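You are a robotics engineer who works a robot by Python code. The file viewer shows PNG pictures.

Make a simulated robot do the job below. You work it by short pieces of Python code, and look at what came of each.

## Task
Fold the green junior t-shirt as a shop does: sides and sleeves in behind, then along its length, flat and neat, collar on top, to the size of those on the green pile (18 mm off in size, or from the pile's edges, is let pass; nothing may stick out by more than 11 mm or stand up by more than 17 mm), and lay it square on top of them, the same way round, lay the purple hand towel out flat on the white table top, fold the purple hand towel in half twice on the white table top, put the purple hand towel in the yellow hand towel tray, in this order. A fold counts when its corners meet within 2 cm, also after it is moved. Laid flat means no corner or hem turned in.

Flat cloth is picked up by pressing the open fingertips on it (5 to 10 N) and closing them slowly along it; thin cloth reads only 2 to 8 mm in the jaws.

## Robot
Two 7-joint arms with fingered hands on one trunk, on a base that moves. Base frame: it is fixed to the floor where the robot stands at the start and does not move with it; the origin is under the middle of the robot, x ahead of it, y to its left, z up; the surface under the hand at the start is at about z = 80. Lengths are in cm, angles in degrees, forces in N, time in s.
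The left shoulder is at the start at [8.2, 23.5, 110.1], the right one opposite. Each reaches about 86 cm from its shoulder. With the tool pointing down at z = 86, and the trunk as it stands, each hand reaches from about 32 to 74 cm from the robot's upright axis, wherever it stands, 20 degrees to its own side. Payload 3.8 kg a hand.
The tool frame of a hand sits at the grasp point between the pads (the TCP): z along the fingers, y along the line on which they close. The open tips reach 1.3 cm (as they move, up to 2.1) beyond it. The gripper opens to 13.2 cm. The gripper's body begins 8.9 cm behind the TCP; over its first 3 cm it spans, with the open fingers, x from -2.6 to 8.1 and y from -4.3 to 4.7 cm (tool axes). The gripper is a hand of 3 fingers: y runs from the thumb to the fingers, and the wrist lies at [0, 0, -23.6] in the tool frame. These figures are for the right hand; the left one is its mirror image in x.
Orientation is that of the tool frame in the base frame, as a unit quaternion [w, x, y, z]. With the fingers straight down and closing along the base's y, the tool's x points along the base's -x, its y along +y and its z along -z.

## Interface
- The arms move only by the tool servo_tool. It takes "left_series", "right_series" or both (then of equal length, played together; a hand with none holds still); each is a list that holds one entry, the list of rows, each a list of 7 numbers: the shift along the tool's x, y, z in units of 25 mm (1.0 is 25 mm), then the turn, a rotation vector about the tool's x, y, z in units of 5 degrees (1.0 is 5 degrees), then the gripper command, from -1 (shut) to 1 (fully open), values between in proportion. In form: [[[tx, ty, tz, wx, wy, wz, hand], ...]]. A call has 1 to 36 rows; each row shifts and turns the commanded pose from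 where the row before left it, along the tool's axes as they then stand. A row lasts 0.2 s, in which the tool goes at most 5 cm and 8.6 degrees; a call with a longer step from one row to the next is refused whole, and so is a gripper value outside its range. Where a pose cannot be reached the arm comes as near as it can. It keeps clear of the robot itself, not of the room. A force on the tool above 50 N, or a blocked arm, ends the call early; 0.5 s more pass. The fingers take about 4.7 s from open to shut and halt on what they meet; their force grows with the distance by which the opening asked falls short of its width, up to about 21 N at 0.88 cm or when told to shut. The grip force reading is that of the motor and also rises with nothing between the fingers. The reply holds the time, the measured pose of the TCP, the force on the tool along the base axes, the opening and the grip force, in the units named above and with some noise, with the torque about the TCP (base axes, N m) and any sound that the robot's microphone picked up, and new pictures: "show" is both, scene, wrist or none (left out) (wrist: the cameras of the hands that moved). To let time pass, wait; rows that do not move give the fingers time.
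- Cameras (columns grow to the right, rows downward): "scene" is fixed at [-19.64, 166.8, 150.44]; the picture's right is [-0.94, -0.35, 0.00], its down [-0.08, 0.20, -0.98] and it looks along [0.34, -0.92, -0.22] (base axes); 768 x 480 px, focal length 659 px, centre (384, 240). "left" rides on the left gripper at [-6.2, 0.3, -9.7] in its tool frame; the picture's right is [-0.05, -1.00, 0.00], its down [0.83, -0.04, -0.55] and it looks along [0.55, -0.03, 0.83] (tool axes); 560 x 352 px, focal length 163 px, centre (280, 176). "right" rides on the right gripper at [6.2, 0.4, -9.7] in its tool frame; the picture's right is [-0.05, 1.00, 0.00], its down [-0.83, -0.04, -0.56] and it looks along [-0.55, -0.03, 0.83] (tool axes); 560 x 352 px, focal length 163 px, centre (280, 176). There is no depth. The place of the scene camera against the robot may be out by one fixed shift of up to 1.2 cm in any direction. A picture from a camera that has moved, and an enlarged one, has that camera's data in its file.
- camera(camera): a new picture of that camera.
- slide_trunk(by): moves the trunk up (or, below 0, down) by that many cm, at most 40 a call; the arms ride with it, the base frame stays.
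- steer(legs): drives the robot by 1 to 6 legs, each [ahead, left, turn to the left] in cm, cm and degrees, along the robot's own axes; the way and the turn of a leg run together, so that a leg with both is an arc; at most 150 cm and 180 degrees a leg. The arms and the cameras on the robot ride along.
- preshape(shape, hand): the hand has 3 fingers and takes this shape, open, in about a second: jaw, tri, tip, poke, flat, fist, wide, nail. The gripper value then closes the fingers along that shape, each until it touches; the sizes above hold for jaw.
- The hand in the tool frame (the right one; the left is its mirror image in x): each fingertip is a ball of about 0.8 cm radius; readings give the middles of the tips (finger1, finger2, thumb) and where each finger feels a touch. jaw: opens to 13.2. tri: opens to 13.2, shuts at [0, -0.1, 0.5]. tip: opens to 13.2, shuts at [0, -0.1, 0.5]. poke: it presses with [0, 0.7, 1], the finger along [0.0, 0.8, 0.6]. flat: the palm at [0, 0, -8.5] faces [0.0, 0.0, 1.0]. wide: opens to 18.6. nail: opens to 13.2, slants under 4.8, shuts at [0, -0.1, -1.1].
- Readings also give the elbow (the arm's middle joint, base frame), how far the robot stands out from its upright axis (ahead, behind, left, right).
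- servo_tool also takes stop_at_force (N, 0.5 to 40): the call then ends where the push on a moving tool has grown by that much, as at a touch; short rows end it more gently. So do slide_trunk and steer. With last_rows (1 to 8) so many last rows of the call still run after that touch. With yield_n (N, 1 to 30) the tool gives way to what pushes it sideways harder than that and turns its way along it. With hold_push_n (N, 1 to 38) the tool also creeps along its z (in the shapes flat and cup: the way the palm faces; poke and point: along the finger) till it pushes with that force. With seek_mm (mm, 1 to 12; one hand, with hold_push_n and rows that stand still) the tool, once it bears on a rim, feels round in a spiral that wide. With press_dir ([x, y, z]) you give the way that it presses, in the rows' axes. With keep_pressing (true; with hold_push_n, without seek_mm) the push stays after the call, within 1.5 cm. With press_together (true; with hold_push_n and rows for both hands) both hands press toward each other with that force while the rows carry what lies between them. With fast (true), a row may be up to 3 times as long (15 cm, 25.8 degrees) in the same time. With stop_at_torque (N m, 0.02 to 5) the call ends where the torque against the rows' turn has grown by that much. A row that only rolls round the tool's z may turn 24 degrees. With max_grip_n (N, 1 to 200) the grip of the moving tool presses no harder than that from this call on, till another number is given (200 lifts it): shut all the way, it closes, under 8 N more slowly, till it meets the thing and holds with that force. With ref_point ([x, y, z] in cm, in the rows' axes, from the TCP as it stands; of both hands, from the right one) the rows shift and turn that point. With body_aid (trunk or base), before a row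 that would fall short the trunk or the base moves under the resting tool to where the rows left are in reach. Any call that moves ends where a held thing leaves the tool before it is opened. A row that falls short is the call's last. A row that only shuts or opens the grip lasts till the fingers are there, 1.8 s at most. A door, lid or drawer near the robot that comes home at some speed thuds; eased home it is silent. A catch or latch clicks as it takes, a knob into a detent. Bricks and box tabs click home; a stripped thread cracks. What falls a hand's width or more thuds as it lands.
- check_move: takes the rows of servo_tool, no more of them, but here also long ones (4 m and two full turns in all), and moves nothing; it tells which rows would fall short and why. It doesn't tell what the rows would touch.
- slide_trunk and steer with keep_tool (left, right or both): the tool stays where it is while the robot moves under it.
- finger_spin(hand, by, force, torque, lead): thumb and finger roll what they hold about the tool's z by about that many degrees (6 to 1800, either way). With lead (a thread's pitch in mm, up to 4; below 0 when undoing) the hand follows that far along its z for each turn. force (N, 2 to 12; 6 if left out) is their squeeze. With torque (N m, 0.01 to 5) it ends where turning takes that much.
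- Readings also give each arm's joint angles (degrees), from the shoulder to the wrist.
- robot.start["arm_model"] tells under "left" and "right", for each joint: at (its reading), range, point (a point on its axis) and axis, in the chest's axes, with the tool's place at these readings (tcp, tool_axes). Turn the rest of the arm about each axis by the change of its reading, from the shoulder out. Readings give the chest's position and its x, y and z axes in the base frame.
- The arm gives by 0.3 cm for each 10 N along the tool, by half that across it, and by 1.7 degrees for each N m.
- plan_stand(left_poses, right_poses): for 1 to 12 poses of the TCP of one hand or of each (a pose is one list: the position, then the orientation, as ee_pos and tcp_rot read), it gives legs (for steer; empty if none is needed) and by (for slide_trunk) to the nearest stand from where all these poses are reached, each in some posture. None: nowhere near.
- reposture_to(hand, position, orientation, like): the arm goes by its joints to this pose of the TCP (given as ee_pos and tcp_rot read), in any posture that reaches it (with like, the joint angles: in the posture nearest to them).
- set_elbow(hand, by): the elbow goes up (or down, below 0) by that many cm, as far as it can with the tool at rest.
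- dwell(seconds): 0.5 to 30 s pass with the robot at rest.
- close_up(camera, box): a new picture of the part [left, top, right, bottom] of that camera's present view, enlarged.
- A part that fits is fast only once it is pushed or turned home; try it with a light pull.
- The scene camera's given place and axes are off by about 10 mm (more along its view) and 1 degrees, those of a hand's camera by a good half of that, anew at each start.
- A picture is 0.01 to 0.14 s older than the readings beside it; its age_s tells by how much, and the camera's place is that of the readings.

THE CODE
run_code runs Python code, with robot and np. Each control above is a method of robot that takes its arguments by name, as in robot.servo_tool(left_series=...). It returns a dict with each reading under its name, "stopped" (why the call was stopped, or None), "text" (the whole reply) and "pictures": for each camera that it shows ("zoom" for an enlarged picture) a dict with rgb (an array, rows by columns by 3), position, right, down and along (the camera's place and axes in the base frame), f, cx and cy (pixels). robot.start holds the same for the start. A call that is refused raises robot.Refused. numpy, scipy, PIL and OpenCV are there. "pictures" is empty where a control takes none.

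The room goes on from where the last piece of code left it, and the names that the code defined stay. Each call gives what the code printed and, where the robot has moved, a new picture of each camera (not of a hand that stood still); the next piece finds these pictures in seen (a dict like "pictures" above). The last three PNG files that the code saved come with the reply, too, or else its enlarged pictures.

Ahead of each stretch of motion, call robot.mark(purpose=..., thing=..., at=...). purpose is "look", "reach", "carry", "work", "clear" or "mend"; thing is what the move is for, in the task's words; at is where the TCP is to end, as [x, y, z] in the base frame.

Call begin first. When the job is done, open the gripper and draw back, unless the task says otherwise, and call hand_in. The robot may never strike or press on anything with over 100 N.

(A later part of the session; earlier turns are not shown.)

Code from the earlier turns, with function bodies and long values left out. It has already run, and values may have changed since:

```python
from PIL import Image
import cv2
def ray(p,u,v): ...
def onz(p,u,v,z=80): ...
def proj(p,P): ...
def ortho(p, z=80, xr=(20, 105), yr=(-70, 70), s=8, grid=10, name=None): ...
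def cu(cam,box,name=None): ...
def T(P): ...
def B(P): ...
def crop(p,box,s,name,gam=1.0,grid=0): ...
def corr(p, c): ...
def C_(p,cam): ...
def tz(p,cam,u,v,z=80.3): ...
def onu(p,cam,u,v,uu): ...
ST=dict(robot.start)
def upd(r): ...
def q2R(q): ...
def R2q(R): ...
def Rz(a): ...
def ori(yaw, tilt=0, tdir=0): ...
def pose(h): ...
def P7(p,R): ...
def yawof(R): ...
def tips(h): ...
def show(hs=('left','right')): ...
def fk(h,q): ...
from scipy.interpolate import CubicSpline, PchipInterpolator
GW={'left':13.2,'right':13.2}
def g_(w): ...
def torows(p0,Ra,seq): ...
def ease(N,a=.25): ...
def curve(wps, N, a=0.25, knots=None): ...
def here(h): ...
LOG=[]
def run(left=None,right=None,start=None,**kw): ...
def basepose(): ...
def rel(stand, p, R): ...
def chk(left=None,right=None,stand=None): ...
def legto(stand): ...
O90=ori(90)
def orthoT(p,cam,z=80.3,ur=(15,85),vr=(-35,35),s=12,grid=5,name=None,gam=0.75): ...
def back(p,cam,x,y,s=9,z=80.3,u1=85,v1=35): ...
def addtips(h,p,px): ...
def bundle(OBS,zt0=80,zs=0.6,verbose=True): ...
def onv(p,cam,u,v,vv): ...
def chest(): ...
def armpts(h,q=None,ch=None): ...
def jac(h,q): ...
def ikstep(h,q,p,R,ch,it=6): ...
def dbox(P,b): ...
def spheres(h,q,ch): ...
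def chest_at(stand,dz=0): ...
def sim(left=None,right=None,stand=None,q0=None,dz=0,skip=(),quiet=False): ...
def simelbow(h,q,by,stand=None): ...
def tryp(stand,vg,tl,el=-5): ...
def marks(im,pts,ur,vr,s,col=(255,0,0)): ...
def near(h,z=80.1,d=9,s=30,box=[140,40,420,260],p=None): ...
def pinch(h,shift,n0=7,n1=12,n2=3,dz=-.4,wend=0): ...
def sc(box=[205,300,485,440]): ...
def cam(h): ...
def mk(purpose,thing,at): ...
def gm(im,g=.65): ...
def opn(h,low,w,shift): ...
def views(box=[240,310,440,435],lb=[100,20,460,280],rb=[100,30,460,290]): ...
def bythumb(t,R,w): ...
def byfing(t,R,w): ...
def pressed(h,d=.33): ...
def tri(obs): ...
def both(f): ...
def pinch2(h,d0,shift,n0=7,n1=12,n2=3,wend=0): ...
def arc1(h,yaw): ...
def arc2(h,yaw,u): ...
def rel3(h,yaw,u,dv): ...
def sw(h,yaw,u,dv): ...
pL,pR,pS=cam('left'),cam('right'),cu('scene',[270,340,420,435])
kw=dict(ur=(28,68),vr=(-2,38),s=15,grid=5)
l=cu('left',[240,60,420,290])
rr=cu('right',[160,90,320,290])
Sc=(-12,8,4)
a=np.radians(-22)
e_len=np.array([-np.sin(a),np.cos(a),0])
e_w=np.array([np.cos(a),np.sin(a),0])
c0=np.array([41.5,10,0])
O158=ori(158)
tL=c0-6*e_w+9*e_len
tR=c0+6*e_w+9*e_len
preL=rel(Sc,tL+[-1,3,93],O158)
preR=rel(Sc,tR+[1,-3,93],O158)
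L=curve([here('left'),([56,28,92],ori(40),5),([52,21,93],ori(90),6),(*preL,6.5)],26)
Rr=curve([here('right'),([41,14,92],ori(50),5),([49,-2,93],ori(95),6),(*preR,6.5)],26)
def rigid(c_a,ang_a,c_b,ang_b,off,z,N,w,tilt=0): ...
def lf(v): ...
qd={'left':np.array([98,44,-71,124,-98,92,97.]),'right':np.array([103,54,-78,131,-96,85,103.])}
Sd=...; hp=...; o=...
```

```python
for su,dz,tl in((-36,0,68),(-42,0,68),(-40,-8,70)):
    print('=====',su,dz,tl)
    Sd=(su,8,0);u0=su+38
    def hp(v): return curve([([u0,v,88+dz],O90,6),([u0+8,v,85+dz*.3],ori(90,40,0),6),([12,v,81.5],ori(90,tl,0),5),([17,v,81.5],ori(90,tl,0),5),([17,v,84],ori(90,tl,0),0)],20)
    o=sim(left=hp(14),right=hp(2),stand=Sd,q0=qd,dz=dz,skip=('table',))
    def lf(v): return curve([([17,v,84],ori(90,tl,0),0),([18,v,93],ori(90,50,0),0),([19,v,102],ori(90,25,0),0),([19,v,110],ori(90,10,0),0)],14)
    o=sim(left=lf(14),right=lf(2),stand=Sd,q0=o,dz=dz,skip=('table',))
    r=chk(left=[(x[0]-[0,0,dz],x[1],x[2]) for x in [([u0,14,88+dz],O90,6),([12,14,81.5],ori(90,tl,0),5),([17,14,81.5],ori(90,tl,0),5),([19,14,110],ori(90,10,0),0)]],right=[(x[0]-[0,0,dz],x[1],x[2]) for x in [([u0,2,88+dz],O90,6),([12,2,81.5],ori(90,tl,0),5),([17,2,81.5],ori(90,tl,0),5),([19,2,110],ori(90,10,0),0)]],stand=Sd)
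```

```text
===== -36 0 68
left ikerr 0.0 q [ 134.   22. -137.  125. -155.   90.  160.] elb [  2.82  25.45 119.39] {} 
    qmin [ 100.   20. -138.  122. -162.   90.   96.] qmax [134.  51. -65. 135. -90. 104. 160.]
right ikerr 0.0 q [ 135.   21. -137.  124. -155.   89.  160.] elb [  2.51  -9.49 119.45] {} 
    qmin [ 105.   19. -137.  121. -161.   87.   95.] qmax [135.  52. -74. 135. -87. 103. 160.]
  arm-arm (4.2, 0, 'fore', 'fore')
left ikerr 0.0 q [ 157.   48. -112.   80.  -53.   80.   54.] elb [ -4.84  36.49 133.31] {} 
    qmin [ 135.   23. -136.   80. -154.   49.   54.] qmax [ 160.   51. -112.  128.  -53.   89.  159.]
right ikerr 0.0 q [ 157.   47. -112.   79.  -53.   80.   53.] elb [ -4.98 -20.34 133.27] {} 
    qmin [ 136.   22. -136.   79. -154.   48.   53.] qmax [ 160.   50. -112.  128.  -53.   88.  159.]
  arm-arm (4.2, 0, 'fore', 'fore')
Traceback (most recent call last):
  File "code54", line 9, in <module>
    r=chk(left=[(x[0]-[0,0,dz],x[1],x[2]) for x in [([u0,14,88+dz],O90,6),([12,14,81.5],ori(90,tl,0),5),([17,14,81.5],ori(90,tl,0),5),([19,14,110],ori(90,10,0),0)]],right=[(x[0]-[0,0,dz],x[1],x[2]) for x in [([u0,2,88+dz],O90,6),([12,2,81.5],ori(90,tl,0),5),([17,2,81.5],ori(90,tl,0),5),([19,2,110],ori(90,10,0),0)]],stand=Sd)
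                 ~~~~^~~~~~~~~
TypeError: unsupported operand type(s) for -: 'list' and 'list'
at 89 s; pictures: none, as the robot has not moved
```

```python
L=curve([here('left'),([56,28,92],ori(40),5),([52,21,93],ori(90),6),(*preL,6.5)],24);Rr=curve([here('right'),([41,14,92],ori(50),5),([49,-2,93],ori(95),6),(*preR,6.5)],24)
r=chk(left=L,right=Rr)
if 'every row is in reach' in r['text']:
    mk('reach','green junior t-shirt, folded package',tL+[0,0,83])
    r=run(left=L,right=Rr)
    V5={c:cam(c) for c in('left','right')}
    if not r['stopped']:
        r=upd(robot.steer(legs=[legto(Sc)]));print(r['stopped'])
    show()
    pL,pR,pS=cam('left'),cam('right'),cu('scene',[280,345,420,435])
    kw=dict(ur=(24,66),vr=(-4,38),s=14,grid=5)
    Image.fromarray(np.hstack([orthoT(pL,'left',z=82,**kw),orthoT(pR,'right',z=82,**kw)])).save('c1.png')
    crop(pS,[0,0,768,480],1.5,'c2.png',.55,40)
```

```text
every row is in reach
left fingertips at the last pose, as now bent (base frame): [[39.7, 30.0, 92.4], [42.1, 29.5, 92.4], [42.4, 35.9, 92.6]]
right fingertips at the last pose, as now bent (base frame): [[56.5, 20.9, 92.4], [54.2, 21.4, 92.4], [56.9, 27.3, 92.5]]
left err [ 0.01  0.07 -0.04] ang 0.3
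right err [-0.1  -0.04 -0.06] ang 0.4
None
t 95.5 stopped None base [-11.72   6.97] 3.8 chest [ -8.04   7.16 109.56]
left [38.84 22.85 92.94] yaw 158.1 z [ 0.  0. -1.] w 6.37 gf 0.1 F [ 0.09 -0.03 -0.2 ] 
   J [104.6, 55.2, -60.9, 98.4, -87.4, 99.9, 130.8] elb [ 22.71  47.5  111.41] tips [[-1.17, 3.83, 0.52], [1.21, 4.03, 0.54], [-0.06, -4.05, 0.39]]
right [51.9  12.31 92.92] yaw 157.9 z [-0. -0. -1.] w 6.42 gf 0.0 F [-0.45 -0.37 -0.3 ] 
   J [120.9, 18.9, -74.3, 34.5, -87.0, 94.9, -22.2] elb [ 29.01  -6.83 113.89] tips [[1.17, 3.92, 0.49], [-1.19, 4.04, 0.45], [-0.02, -4.05, 0.38]]
at 96 s; pictures: scene, right, left, c1.png, c2.png
```

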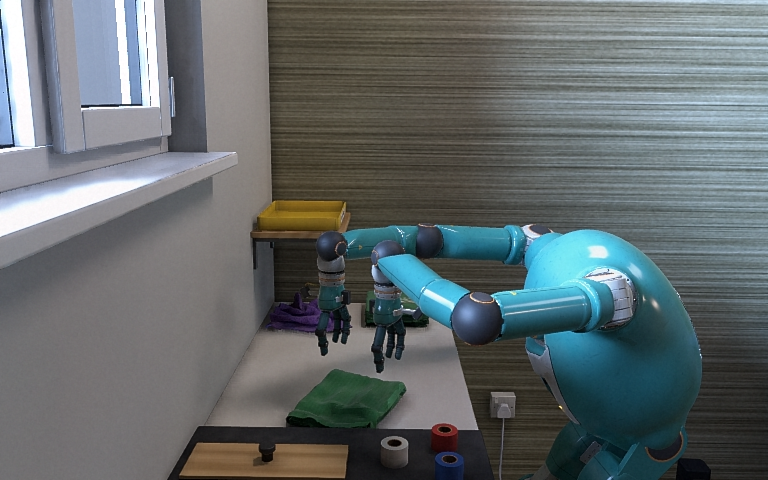

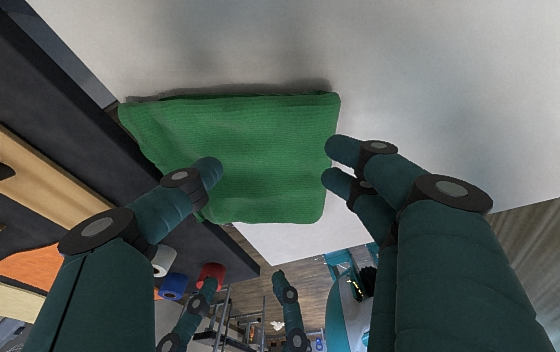

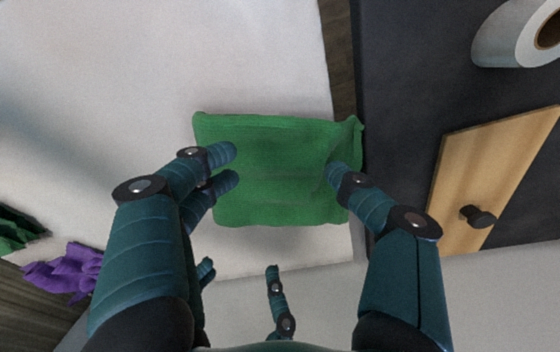

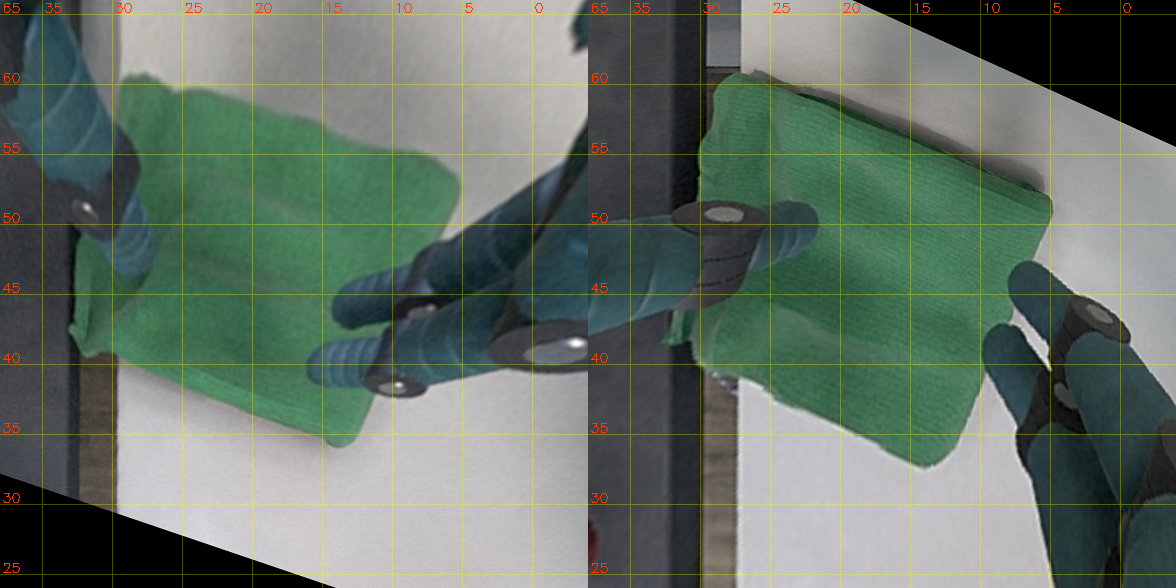

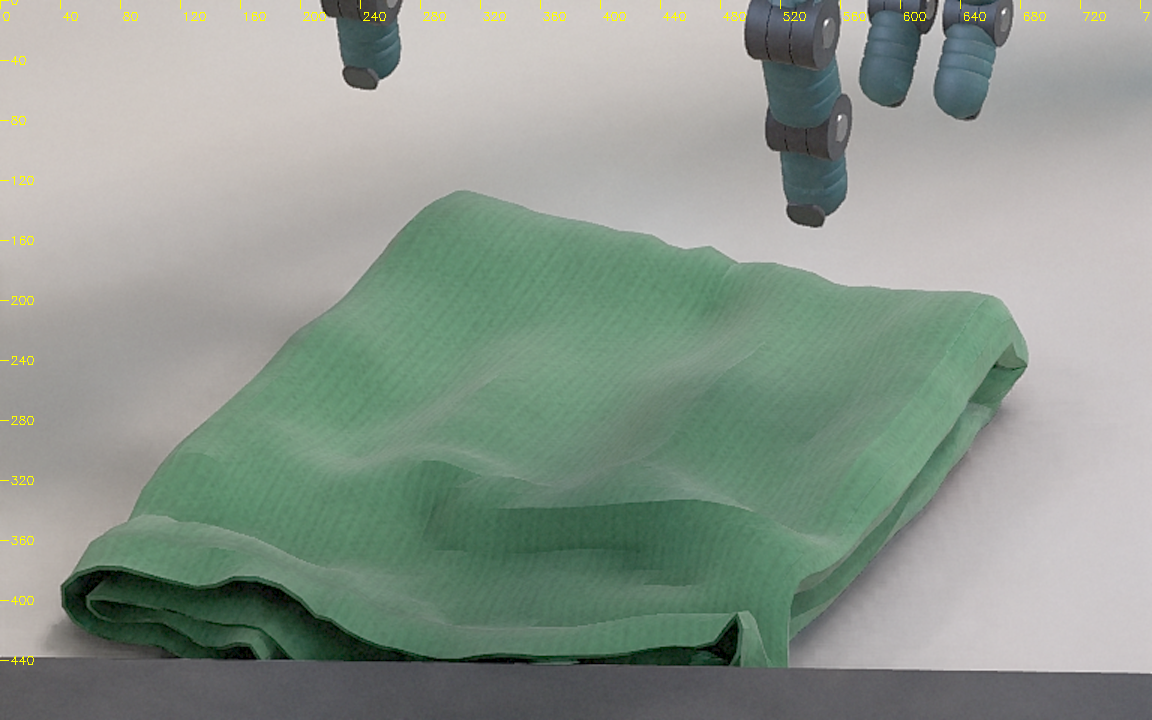

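```python
print(onv(pS,'scene',305,127,6.4),onv(pS,'scene',660,197,14.3),onv(pS,'scene',500,176,10.2),'side',onv(pS,'scene',685,243,14.2),onv(pS,'scene',668,270,16))
l=cu('left',[170,90,390,245]);rr=cu('right',[100,70,360,245])
Image.fromarray(np.vstack([cv2.resize(gm(l['rgb'],.6),None,fx=1.6,fy=1.6),cv2.resize(gm(rr['rgb'],.6),None,fx=1.6,fy=1.6)])).save('c1.png')
an0=-21.5;c0=np.array([43.0,9.0])
def rp(c,an,off,z,w=5.5): return (Rz(an)@np.array([off[0],off[1],0])+[c[0],c[1],z],ori(180+an),w)
offL,offR=(-6,9),(6,9)
c1=(14.4,6.0)
o=sim(left=curve([here('left'),rp(c0,an0,offL,84.8)],6),right=curve([here('right'),rp(c0,an0,offR,84.8)],6))
print(rp(c0,an0,offL,0)[0],rp(c0,an0,offR,0)[0],rp(c1,-90,offL,0)[0],rp(c1,-90,offR,0)[0])
```

```text
[51.51  6.4  83.51] [34.88 14.3  83.76] [42.18 10.2  82.84] side [33.7  14.2  81.49] [34.51 16.   81.02]
left ikerr 0.0 q [100.  47. -66.  92. -95.  93. 131.] elb [ 24.24  44.51 107.18] {} 
    qmin [100.  47. -66.  92. -95.  93. 131.] qmax [104.  55. -61.  98. -88.  99. 131.]
right ikerr 0.0 q [116.   8. -76.  20. -89.  88. -28.] elb [ 27.41  -1.98 109.51] {} 
    qmin [116.   8. -76.  20. -89.  88. -28.] qmax [121.  18. -74.  34. -87.  94. -22.]
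  arm-arm (2.8, 5, 'fore', 'fore')
[40.72 19.57  0.  ] [51.88 15.17  0.  ] [23.4 12.   0. ] [23.4  0.   0. ]
at 96 s; pictures: c1.png
```

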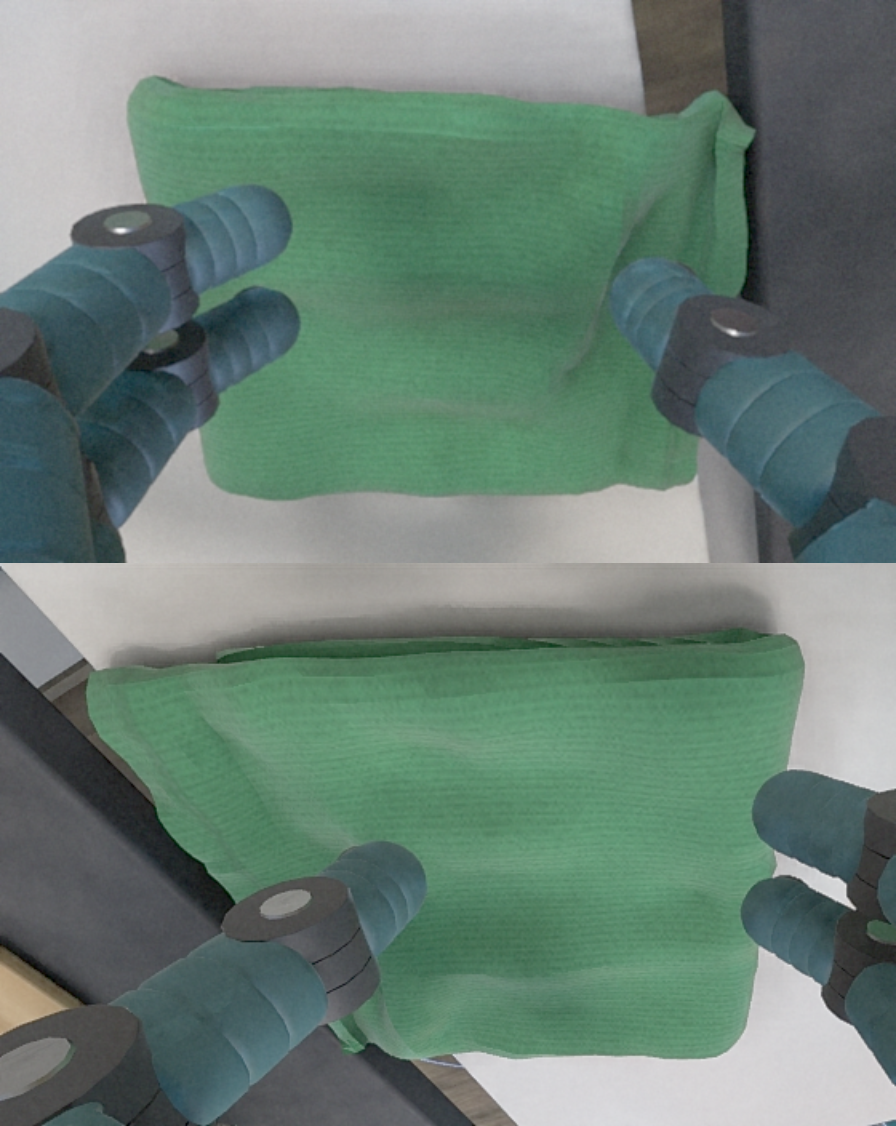

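```python
offL,offR=(-6.3,9),(6.3,9)
L=curve([here('left'),rp(c0,an0,offL,84.0)],7);Rr=curve([here('right'),rp(c0,an0,offR,84.0)],7)
r=run(left=L,right=Rr)
r=run(left=[here('left')]*9,right=[here('right')]*9,hold_push_n=5);show()
cu('scene',[280,335,420,435],'c1.png')
def dragpath(off,z,N=28):
    s=ease(N);k=[0,.2,1]
    cu_=PchipInterpolator(k,[c0[0],40,14.4])(s);cv=PchipInterpolator(k,[c0[1],5,4])(s);an=PchipInterpolator(k,[an0,-27,-90])(s)
    return [rp((a,b),c,off,z) for a,b,c in zip(cu_,cv,an)]
L=dragpath(offL,pose('left')[0][2]);Rr=dragpath(offR,pose('right')[0][2]);sim(left=L,right=Rr);r=chk(left=L,right=Rr)
```

```text
left err [-0.11 -0.06  0.05] ang 0.3
right err [-0.14 -0.06  0.06] ang 0.3
left err [ 0.04  0.02 -1.76] ang 0.0
right err [-0.03 -0.08 -1.55] ang 0.1
t 99.7 stopped None base [-11.75   6.96] 3.8 chest [ -8.12   7.13 109.55]
left [40.36 19.64 82.29] yaw 158.4 z [ 0.  0. -1.] w 5.52 gf 0.1 F [0.  0.  1.4] 
   J [97.3, 46.9, -66.8, 92.8, -97.4, 91.0, 130.8] elb [ 23.99  44.58 105.77] tips [[-1.2, 3.54, 0.55], [1.18, 3.49, 0.48], [0.04, -3.59, 0.39]]
right [51.99 14.93 82.51] yaw 158.4 z [ 0. -0. -1.] w 5.54 gf 0.1 F [-0.32 -0.31  1.5 ] 
   J [115.3, 3.3, -76.7, 11.1, -89.1, 85.9, -32.7] elb [ 26.09   0.07 108.19] tips [[1.22, 3.62, 0.48], [-1.19, 3.6, 0.46], [0.01, -3.73, 0.37]]
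left ikerr 0.0 q [100.  39. -72. 122. -98.  92. 100.] elb [ 25.54  40.14 105.17] {} 
    qmin [ 97.  39. -72.  93. -98.  91. 100.] qmax [100.  47. -67. 122. -97.  92. 132.]
right ikerr 0.0 q [103.  61. -80. 135. -96.  82. 102.] elb [ 26.41 -31.73 110.57] {} 
    qmin [103.   3. -80.  11. -96.  82. -33.] qmax [115.  61. -78. 135. -87.  86. 102.]
  arm-arm (2.8, 0, 'fore', 'fore')
every row is in reach
left fingertips at the last pose, as now bent (base frame): [[14.7, 17.6, 81.8], [15.5, 15.4, 81.8], [22.0, 19.0, 81.9]]
right fingertips at the last pose, as now bent (base frame): [[19.9, 3.6, 81.8], [19.0, 5.8, 81.9], [26.3, 7.2, 81.9]]
at 100 s; pictures: scene, right, left, c1.png
```

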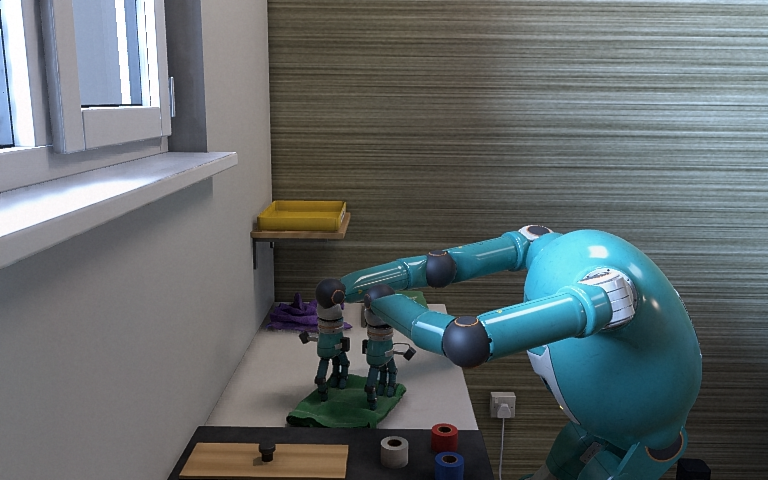

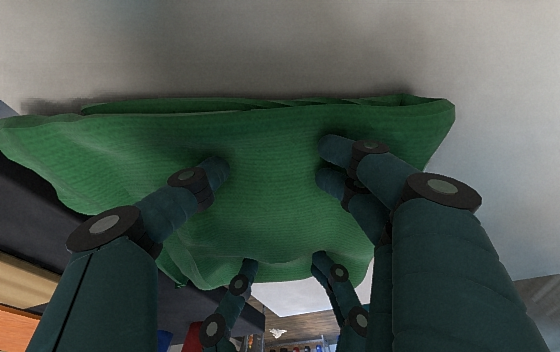

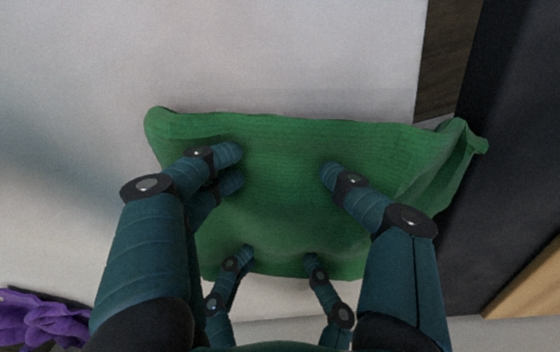

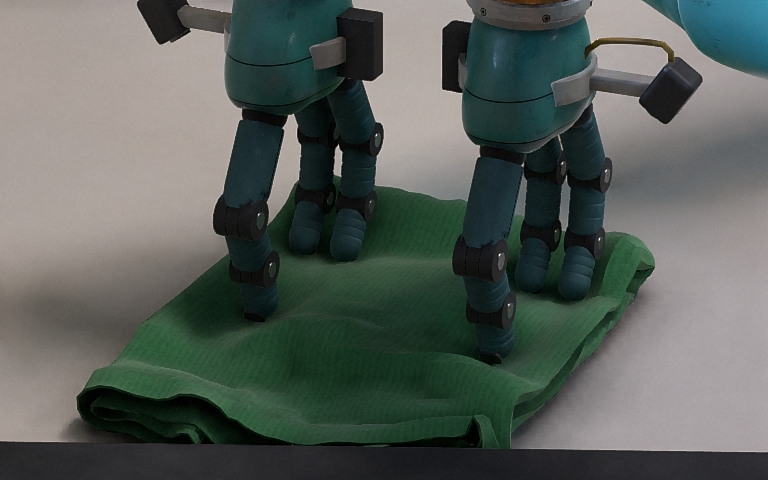

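```python
mk('carry','green junior t-shirt, slide its fold to the table edge',[23.4,4,82.3])
r=run(left=[here('left')]*3+L,right=[here('right')]*3+Rr,hold_push_n=4);show()
views(box=[350,320,500,420],lb=[60,60,500,330],rb=[60,60,500,330])
```

```text
left err [16.78  8.63 -0.17] ang 67.8
right err [28.57 16.71 -0.12] ang 67.9
t 102.0 stopped None base [-11.75   6.96] 3.8 chest [ -8.19   7.18 109.59]
left [40.18 18.93 82.12] yaw 157.8 z [ 0.   -0.01 -1.  ] w 5.5 gf 0.0 F [ 1.03 -0.38  2.6 ] 
   J [97.0, 46.1, -66.5, 92.8, -97.7, 90.8, 130.9] elb [ 24.08  44.21 105.59] tips [[-1.19, 3.51, 0.59], [1.18, 3.49, 0.48], [0.01, -3.71, 0.42]]
right [51.97 14.41 82.39] yaw 157.9 z [-0.01 -0.   -1.  ] w 5.5 gf 0.0 F [-0.74 -0.58  3.  ] 
   J [115.7, 0.3, -76.6, 3.7, -88.5, 86.0, -36.7] elb [ 25.25   1.56 108.08] tips [[1.22, 3.5, 0.49], [-1.23, 3.43, 0.45], [0.01, -3.73, 0.37]]
at 102 s; pictures: scene, right, left, c1.png, c2.png
```

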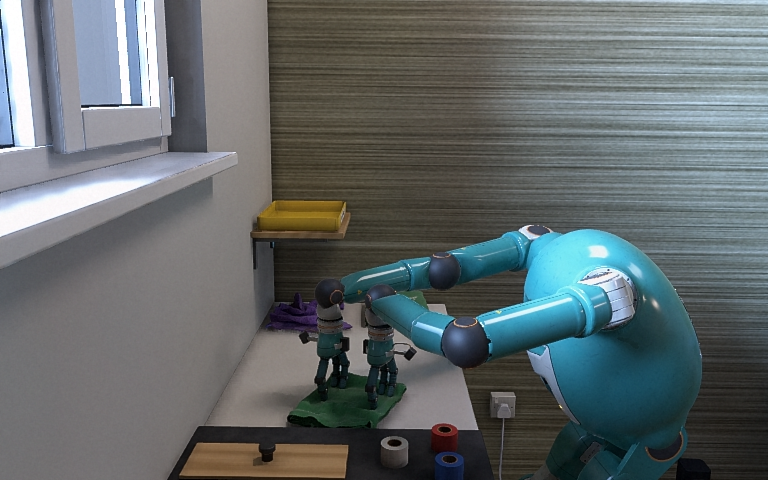

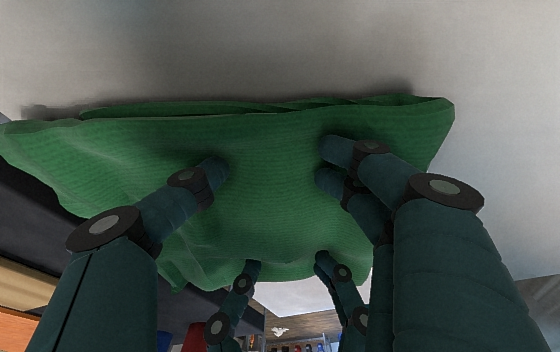

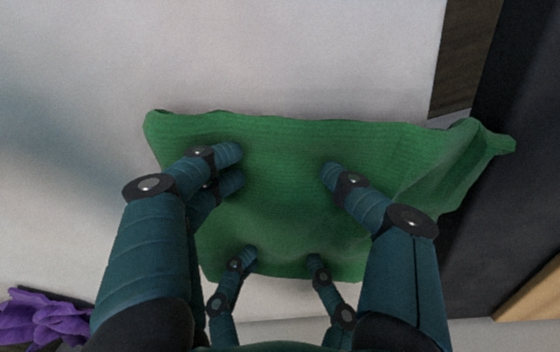

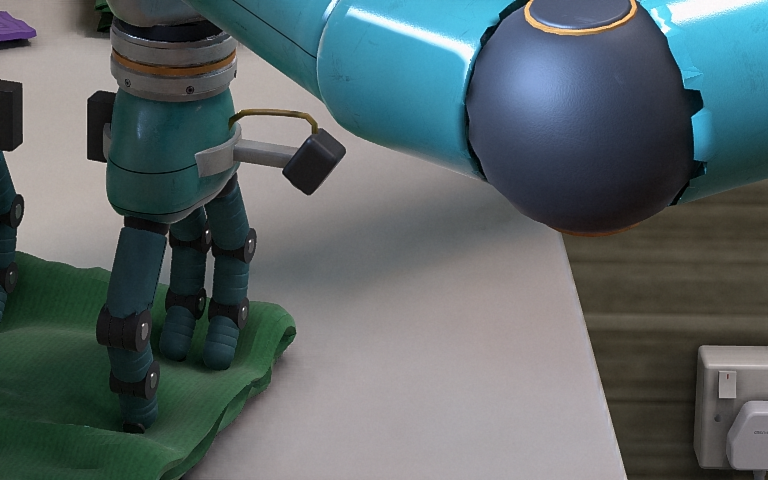

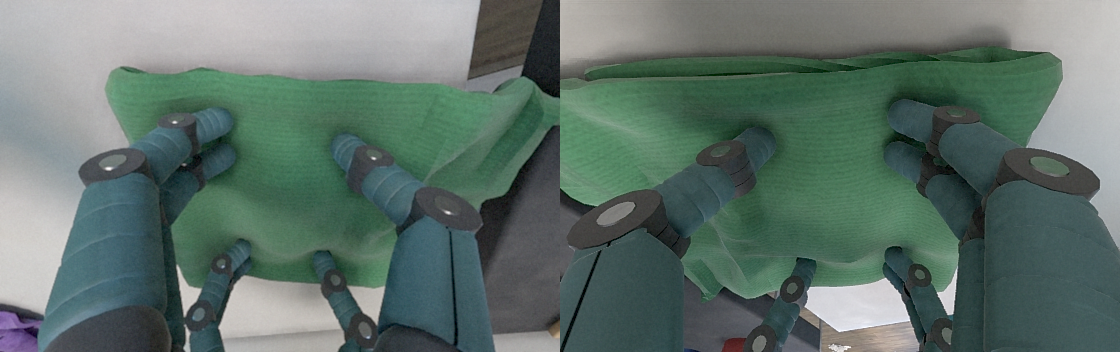

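```python
print(LOG[-1]['text'])
```

```text
time_s: 102.0
left_ee_pos: [31.28, 31.53, 82.12]
left_tcp_rot: [0.003, 1.0, -0.019, 0.003]
left_contact_force: [1.1, 0.0, 2.6]
left_ft_torque: [0.03, 0.03, 0.01]
left_width: 5.5
left_gripper_force: 0.0
left_shape: jaw
left_fingertips: [[-1.19, 3.51, 0.59], [1.18, 3.49, 0.48], [0.01, -3.71, 0.42]]
left_joint angles: [97.0, 46.1, -66.5, 92.8, -97.7, 90.8, 130.9]
left_elbow: [7.51, 49.78, 105.59]
right_ee_pos: [43.91, 31.32, 82.39]
right_tcp_rot: [0.002, 1.0, -0.018, -0.002]
right_contact_force: [-0.5, -0.8, 3.0]
right_ft_torque: [0.01, -0.1, 0.01]
right_width: 5.5
right_gripper_force: 0.0
right_shape: jaw
right_fingertips: [[1.22, 3.5, 0.49], [-1.23, 3.43, 0.45], [0.01, -3.73, 0.37]]
right_joint angles: [115.7, 0.3, -76.6, 3.7, -88.5, 86.0, -36.7]
right_elbow: [23.19, 10.1, 108.08]
right hand out of reach, approached as far as the arm can: row 6 (row 6: joint 4 at its end (1 is at the shoulder); short by 0.1 cm and 0.0 degrees)
left joints allow a turn about the tool's z of: [300.0, -40.0]
right joints allow a turn about the tool's z of: [210.0, -130.0]
trunk travel left (down, up): [-39.5, 8.6]
robot x, y, heading: [-13.42, 2.52, 23.8]
stands out: [72.0, 28.0, 41.0, 32.0]
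chest position: [-10.15, 3.95, 109.59]
chest axes: [[0.833, 0.3687, -0.4126], [-0.405, 0.9143, -0.0004], [0.3771, 0.1674, 0.9109]]
stops so far: 1
at 102 s; pictures: none, as the robot has not moved
```

```python
an0=-22.1;c0=((pose('left')[0]+pose('right')[0])/2-Rz(an0)@np.array([0,9,0]))[:2];print(c0)
def dragpath(off,z,N=28):
    s=ease(N);k=[0,.22,1]
    cu_=PchipInterpolator(k,[c0[0],37.5,14.4])(s);cv=PchipInterpolator(k,[c0[1],5,4])(s);an=PchipInterpolator(k,[an0,-25,-90])(s)
    return [rp((a,b),c,off,z) for a,b,c in zip(cu_,cv,an)]
L=dragpath(offL,pose('left')[0][2]);Rr=dragpath(offR,pose('right')[0][2])
r=run(left=L,right=Rr,hold_push_n=4);show();print([x for x in r['text'].split('\n') if 'reach' in x or 'stop' in x])
views(box=[350,320,500,420],lb=[60,60,500,330],rb=[60,60,500,330])
```

```text
[42.69  8.33]
left err [16.76  8.69 -0.09] ang 68.1
right err [28.61 16.71 -0.05] ang 67.9
t 102.9 stopped None base [-11.75   6.96] 3.8 chest [ -8.16   7.14 109.62]
left [40.16 18.99 82.03] yaw 158.1 z [-0.01  0.   -1.  ] w 5.6 gf 0.1 F [ 1.47 -0.64  3.  ] 
   J [97.0, 45.9, -66.7, 92.3, -97.6, 91.1, 130.7] elb [ 24.15  44.1  105.59] tips [[-1.25, 3.63, 0.49], [1.2, 3.55, 0.65], [0.01, -3.71, 0.42]]
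right [52.01 14.41 82.34] yaw 157.9 z [-0. -0. -1.] w 5.57 gf 0.1 F [-0.6   0.11  4.  ] 
   J [115.6, 0.3, -76.6, 3.8, -88.5, 85.9, -36.6] elb [ 25.25   1.56 108.08] tips [[1.24, 3.54, 0.44], [-1.21, 3.56, 0.49], [0.01, -3.74, 0.27]]
['right hand out of reach, approached as far as the arm can: row 1 (row 1: joint 4 at its end (1 is at the shoulder); short by 0.1 cm and 0.0 degrees)', 'stops so far: 1']
at 103 s; pictures: scene, c1.png, c2.png
```

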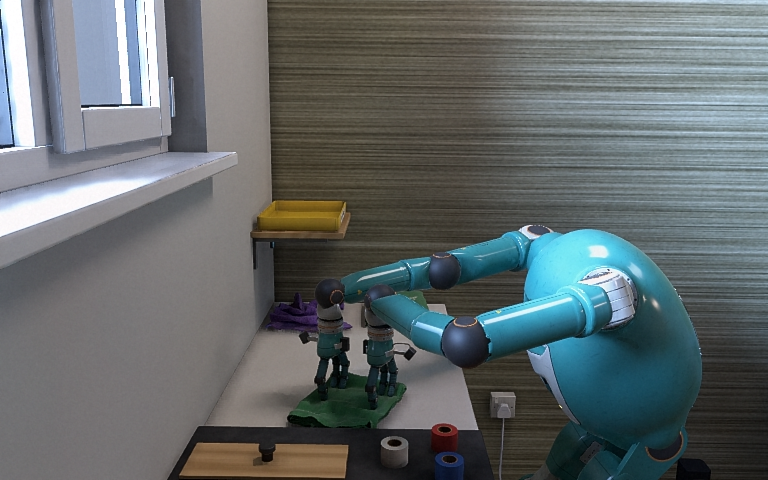

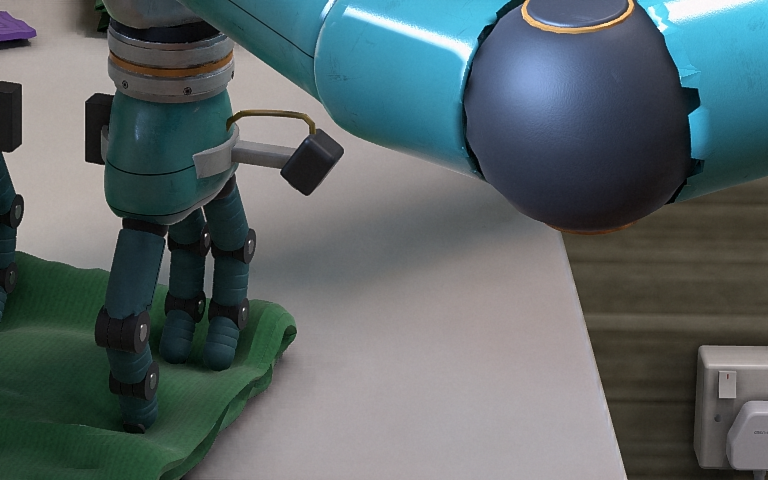

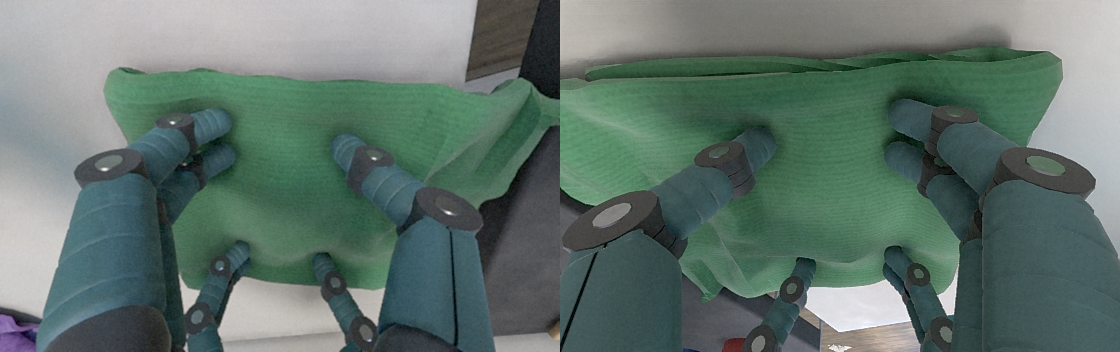

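```python
L=dragpath(offL,pose('left')[0][2],30)[2:];Rr=dragpath(offR,pose('right')[0][2],30)[2:]
print(Rr[0][0]-pose('right')[0])
r=run(left=L,right=Rr,hold_push_n=4);show();print([x for x in r['text'].split('\n') if 'reach' in x or 'stop' in x])
views(box=[350,320,500,420],lb=[60,60,500,330],rb=[60,60,500,330])
```

```text
[-0.68 -0.62  0.  ]
left err [16.33  8.29  0.02] ang 68.1
right err [28.65 16.76 -0.03] ang 67.9
t 103.6 stopped None base [-11.75   6.96] 3.8 chest [ -8.18   7.15 109.62]
left [39.73 18.59 82.05] yaw 158.1 z [ 0.01 -0.   -1.  ] w 5.54 gf 0.1 F [2.1  0.51 3.5 ] 
   J [96.9, 45.9, -66.8, 93.9, -98.2, 90.9, 132.4] elb [ 24.04  44.13 105.51] tips [[-1.25, 3.63, 0.49], [1.23, 3.59, 0.45], [0.01, -3.71, 0.42]]
right [52.05 14.46 82.31] yaw 157.9 z [-0.01 -0.   -1.  ] w 5.58 gf 0.1 F [-1.4   0.83  4.8 ] 
   J [115.2, 2.1, -76.8, 7.6, -88.7, 85.9, -34.7] elb [ 25.77   0.63 108.12] tips [[1.24, 3.54, 0.44], [-1.21, 3.56, 0.49], [-0.01, -3.72, 0.46]]
['right hand out of reach, approached as far as the arm can: row 1 (row 1: joint 4 at its end (1 is at the shoulder); short by 0.8 cm and 0.0 degrees)', 'stops so far: 1']
at 104 s; pictures: scene, left, c1.png, c2.png
```

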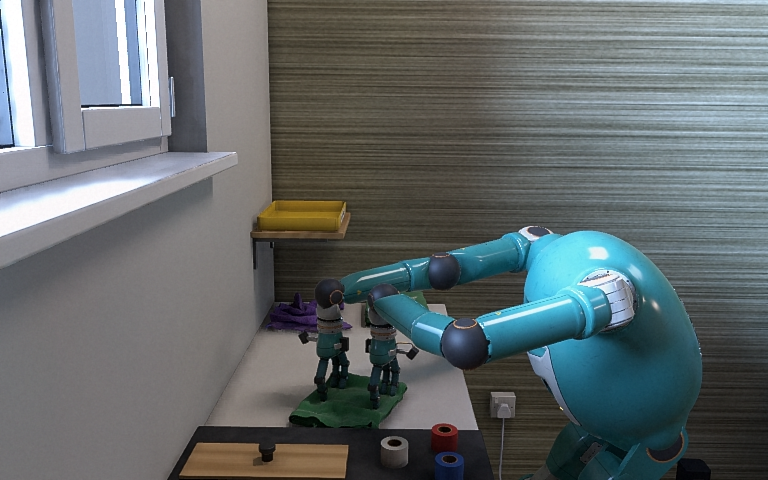

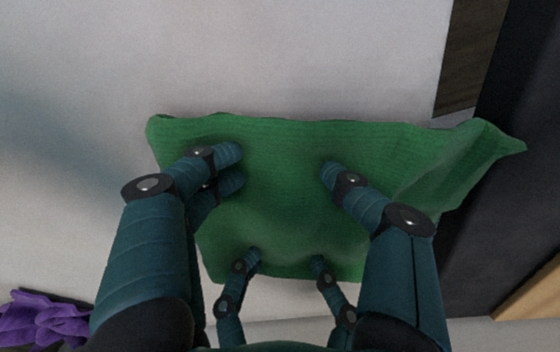

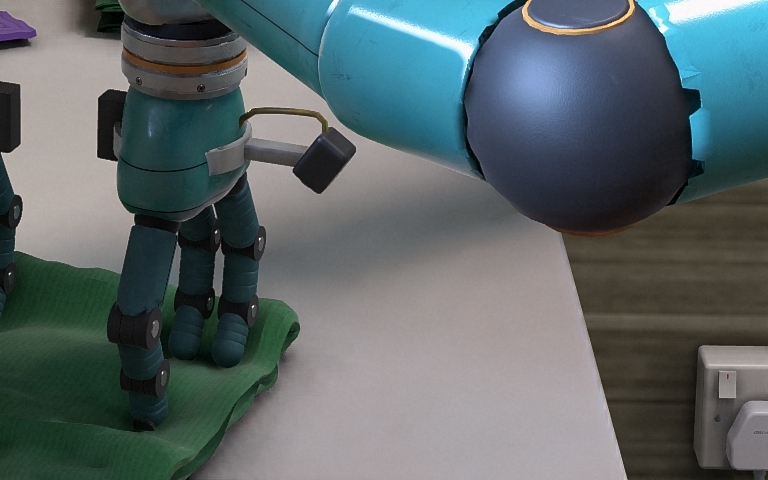

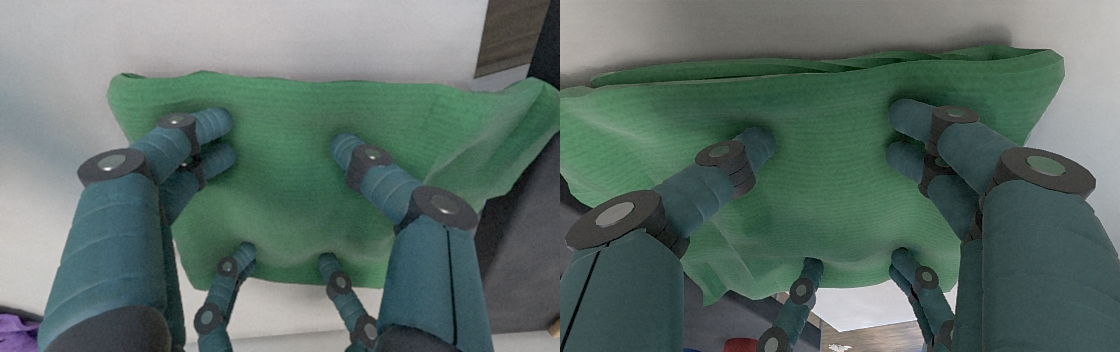

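```python
L=dragpath(offL,pose('left')[0][2],30)[2:];Rr=dragpath(offR,pose('right')[0][2]-.05,30)[2:]
L[0]=here('left')
r=chk(left=L,right=Rr)
if 'every row is in reach' in r['text']:
    r=run(left=L[:6],right=Rr[:6]);show();print([x for x in r['text'].split('\n') if 'reach' in x or 'stop' in x])
    if ST['right_joint angles'][3]>25 and not r['stopped']:
        r=run(left=[(np.array([*x[0][:2],pose('left')[0][2]]),x[1],x[2]) for x in L[6:]],right=[(np.array([*x[0][:2],pose('right')[0][2]]),x[1],x[2]) for x in Rr[6:]],hold_push_n=4);show();print([x for x in r['text'].split('\n') if 'reach' in x or 'stop' in x])
    views(box=[350,320,500,420],lb=[60,60,500,330],rb=[60,60,500,330])
```

```text
right hand would fall short: row 1, 2, 3, 4, 5, 6, 7, 8, 9, 10, 11, 12, 13, 14, 15, 16, 17, 18, 19, 20, 21, 22, 23, 24, 25, 26 (row 1: joint 4 at its end (1 is at the shoulder); short by 1.1 cm and 0.0 degrees; another posture of the arm reaches the last pose; with body_aid the robot looks for a place from which the rows are in reach)
left fingertips at the last pose, as now bent (base frame): [[14.6, 17.6, 81.4], [15.4, 15.4, 81.4], [21.8, 19.0, 81.5]]
right fingertips at the last pose, as now bent (base frame): [[19.9, 3.4, 81.2], [19.0, 5.7, 81.1], [26.3, 7.0, 81.4]]
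at 104 s; pictures: scene
```

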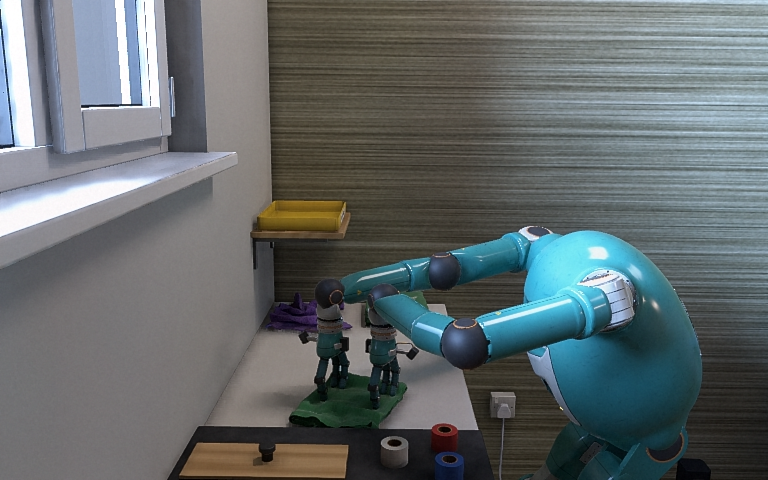

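```python
offR=(5.6,7.5)
tp,tR_,_=rp(c0,an0,offR,85.0)
q=np.array(ST['right_joint angles']);q[1]+=12;q[3]=32;q[6]+=12
q,e=ikstep('right',q,tp,tR_,chest(),20);print(tp,q,e)
mk('mend','green junior t-shirt, right hand back on the package',[tp[0],tp[1],82.2])
p7=P7(tp,tR_)
r=upd(robot.reposture_to(hand='right',position=p7[:3],orientation=p7[3:],like=[float(x) for x in q]));print(r['stopped']);show()
views(box=[280,335,420,435],lb=[60,60,500,330],rb=[60,60,500,330])
```

```text
[50.7  13.17 85.  ] [113.96  18.63 -77.11  40.76 -88.52  87.48 -17.75] 1.871112852017217e-14
None
t 106.2 stopped None base [-11.75   6.96] 3.8 chest [ -8.12   7.11 109.57]
left [39.7  18.55 82.02] yaw 158.1 z [ 0. -0. -1.] w 5.5 gf 0.2 F [1.06 0.57 4.3 ] 
   J [97.0, 45.9, -66.7, 94.0, -98.1, 91.0, 132.4] elb [ 24.04  44.13 105.51] tips [[-1.25, 3.63, 0.49], [1.2, 3.57, 0.55], [0.01, -3.71, 0.42]]
right [50.7  13.11 85.  ] yaw 157.9 z [ 0. -0. -1.] w 5.5 gf 0.0 F [-0.13 -0.06  0.2 ] 
   J [114.1, 18.9, -77.2, 41.3, -88.6, 87.5, -17.5] elb [ 29.49  -7.85 109.9 ] tips [[1.24, 3.54, 0.44], [-1.21, 3.56, 0.49], [-0.07, -3.57, 0.34]]
at 106 s; pictures: scene, right, c1.png, c2.png
```

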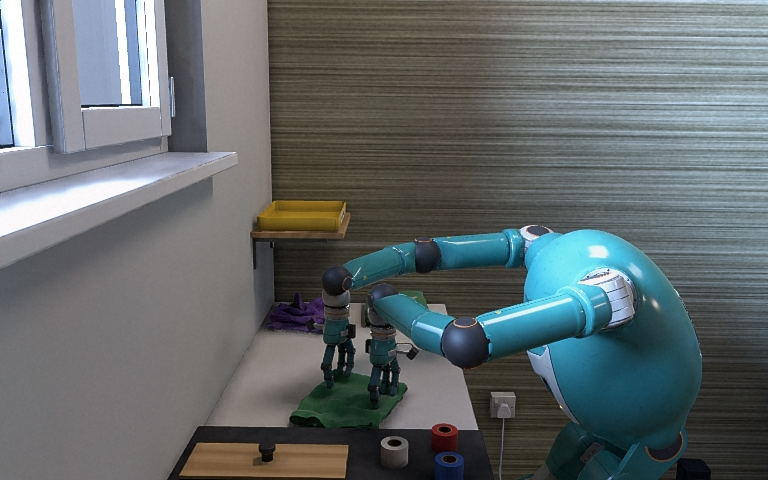

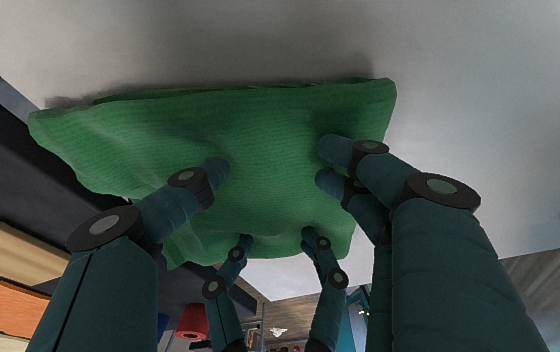

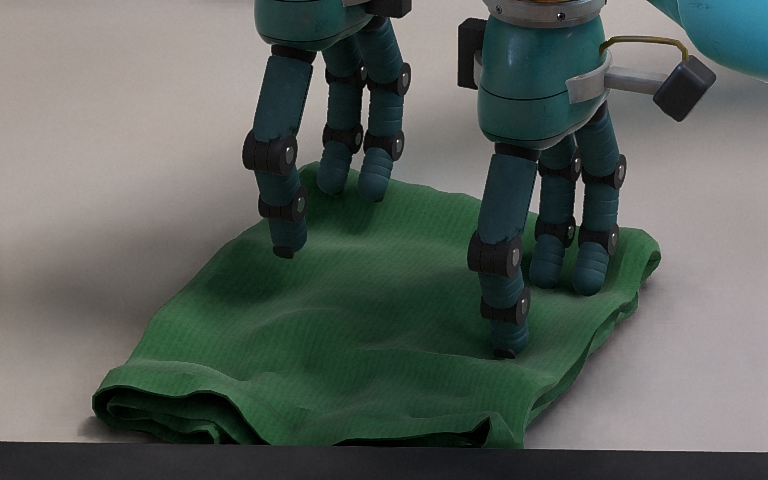

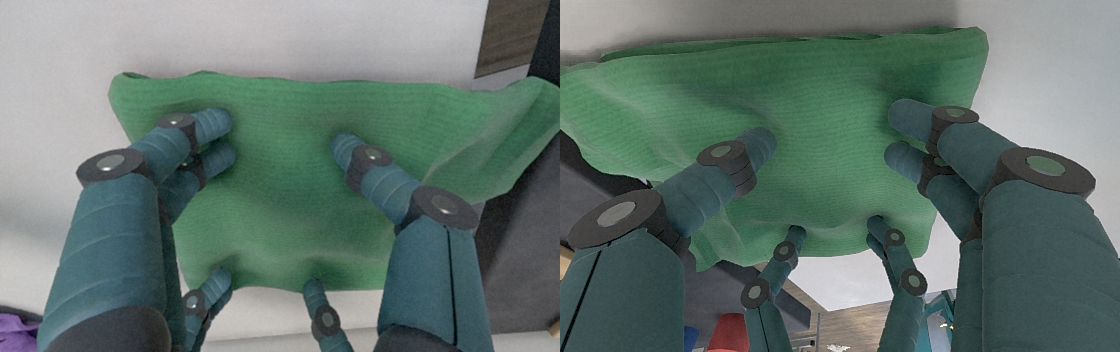

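```python
r=run(right=curve([here('right'),([51.0,13.5,83.2],ori(158),3.9),([51.0,13.5,81.85],ori(158),3.8)],7));show(['right'])
c0=np.array([42.4,8.1]);an0=-22.0
offs={h:(Rz(-an0)@(pose(h)[0]-[c0[0],c0[1],0]))[:2] for h in('left','right')};print(offs)
def dragpath(h,N=27):
    s=ease(N);k=[0,.22,1];z=pose(h)[0][2]
    cu_=PchipInterpolator(k,[c0[0],37.2,14.4])(s);cv=PchipInterpolator(k,[c0[1],5,4])(s);an=PchipInterpolator(k,[an0,-25,-90])(s)
    return [rp((a,b),c,offs[h],z,GW[h]) for a,b,c in zip(cu_,cv,an)]
L=dragpath('left');Rr=dragpath('right');sim(left=L,right=Rr);r=chk(left=L,right=Rr)
if 'every row is in reach' in r['text']:
    mk('carry','green junior t-shirt, slide its fold to the table edge',[23.4,4,82.1])
    r=run(left=L,right=Rr,hold_push_n=4);show();print([x for x in r['text'].split('\n') if 'reach' in x or 'stop' in x])
    views(box=[350,320,500,420],lb=[60,60,500,330],rb=[60,60,500,330])
```

```text
right err [-0.08  0.06  0.32] ang 0.3
t 108.2 stopped None base [-11.75   6.96] 3.8 chest [ -8.17   7.11 109.58]
right [50.92 13.56 82.17] yaw 158.1 z [ 0.    0.01 -1.  ] w 3.46 gf 1.0 F [-1.06 -0.57  6.3 ] 
   J [112.0, 16.3, -77.8, 37.5, -89.3, 84.9, -19.4] elb [ 29.09  -6.88 108.33] tips [[1.19, 2.35, 0.53], [-1.16, 2.52, 0.4], [-0.04, -2.37, 0.3]]
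{'left': array([-6.44,  8.68]), 'right': array([5.85, 8.26])}
left ikerr 0.0 q [ 99.  39. -72. 122. -99.  92. 100.] elb [ 25.41  40.27 104.98] {} 
    qmin [ 96.  39. -72.  94. -99.  91. 100.] qmax [ 99.  46. -67. 122. -98.  92. 140.]
right ikerr 0.0 q [100.  59. -78. 136. -97.  84. 103.] elb [ 26.6  -31.28 109.36] {} 
    qmin [100.  16. -78.  37. -97.  83. -19.] qmax [112.  59. -78. 136. -89.  85. 103.]
  arm-arm (4.0, 0, 'fore', 'fore')
every row is in reach
left fingertips at the last pose, as now bent (base frame): [[14.3, 17.7, 81.4], [15.1, 15.4, 81.4], [21.6, 19.0, 81.5]]
right fingertips at the last pose, as now bent (base frame): [[20.1, 4.1, 81.5], [19.2, 6.3, 81.5], [24.2, 6.9, 81.6]]
left err [-0.06  0.03  0.02] ang 0.5
right err [0.13 0.13 0.1 ] ang 0.3
t 114.2 stopped None base [-11.75   6.96] 3.8 chest [ -8.13   7.13 109.57]
left [23.02 10.47 82.03] yaw 90.0 z [-0.    0.01 -1.  ] w 5.58 gf 0.1 F [1.16 0.85 5.  ] 
   J [98.5, 38.4, -71.3, 122.1, -99.0, 93.5, 100.1] elb [ 25.45  40.1  104.49] tips [[-1.25, 3.63, 0.49], [1.19, 3.59, 0.52], [0.01, -3.71, 0.42]]
right [22.78 -1.73 82.27] yaw 90.1 z [ 0.  0. -1.] w 3.22 gf 0.4 F [1.26 0.82 4.  ] 
   J [99.1, 59.2, -76.0, 135.9, -97.1, 84.9, 102.9] elb [ 26.58 -31.39 108.8 ] tips [[1.17, 2.33, 0.54], [-1.25, 2.36, 0.49], [-0.02, -2.45, 0.41]]
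['stops so far: 1']
at 115 s; pictures: scene, right, left, c1.png, c2.png
```

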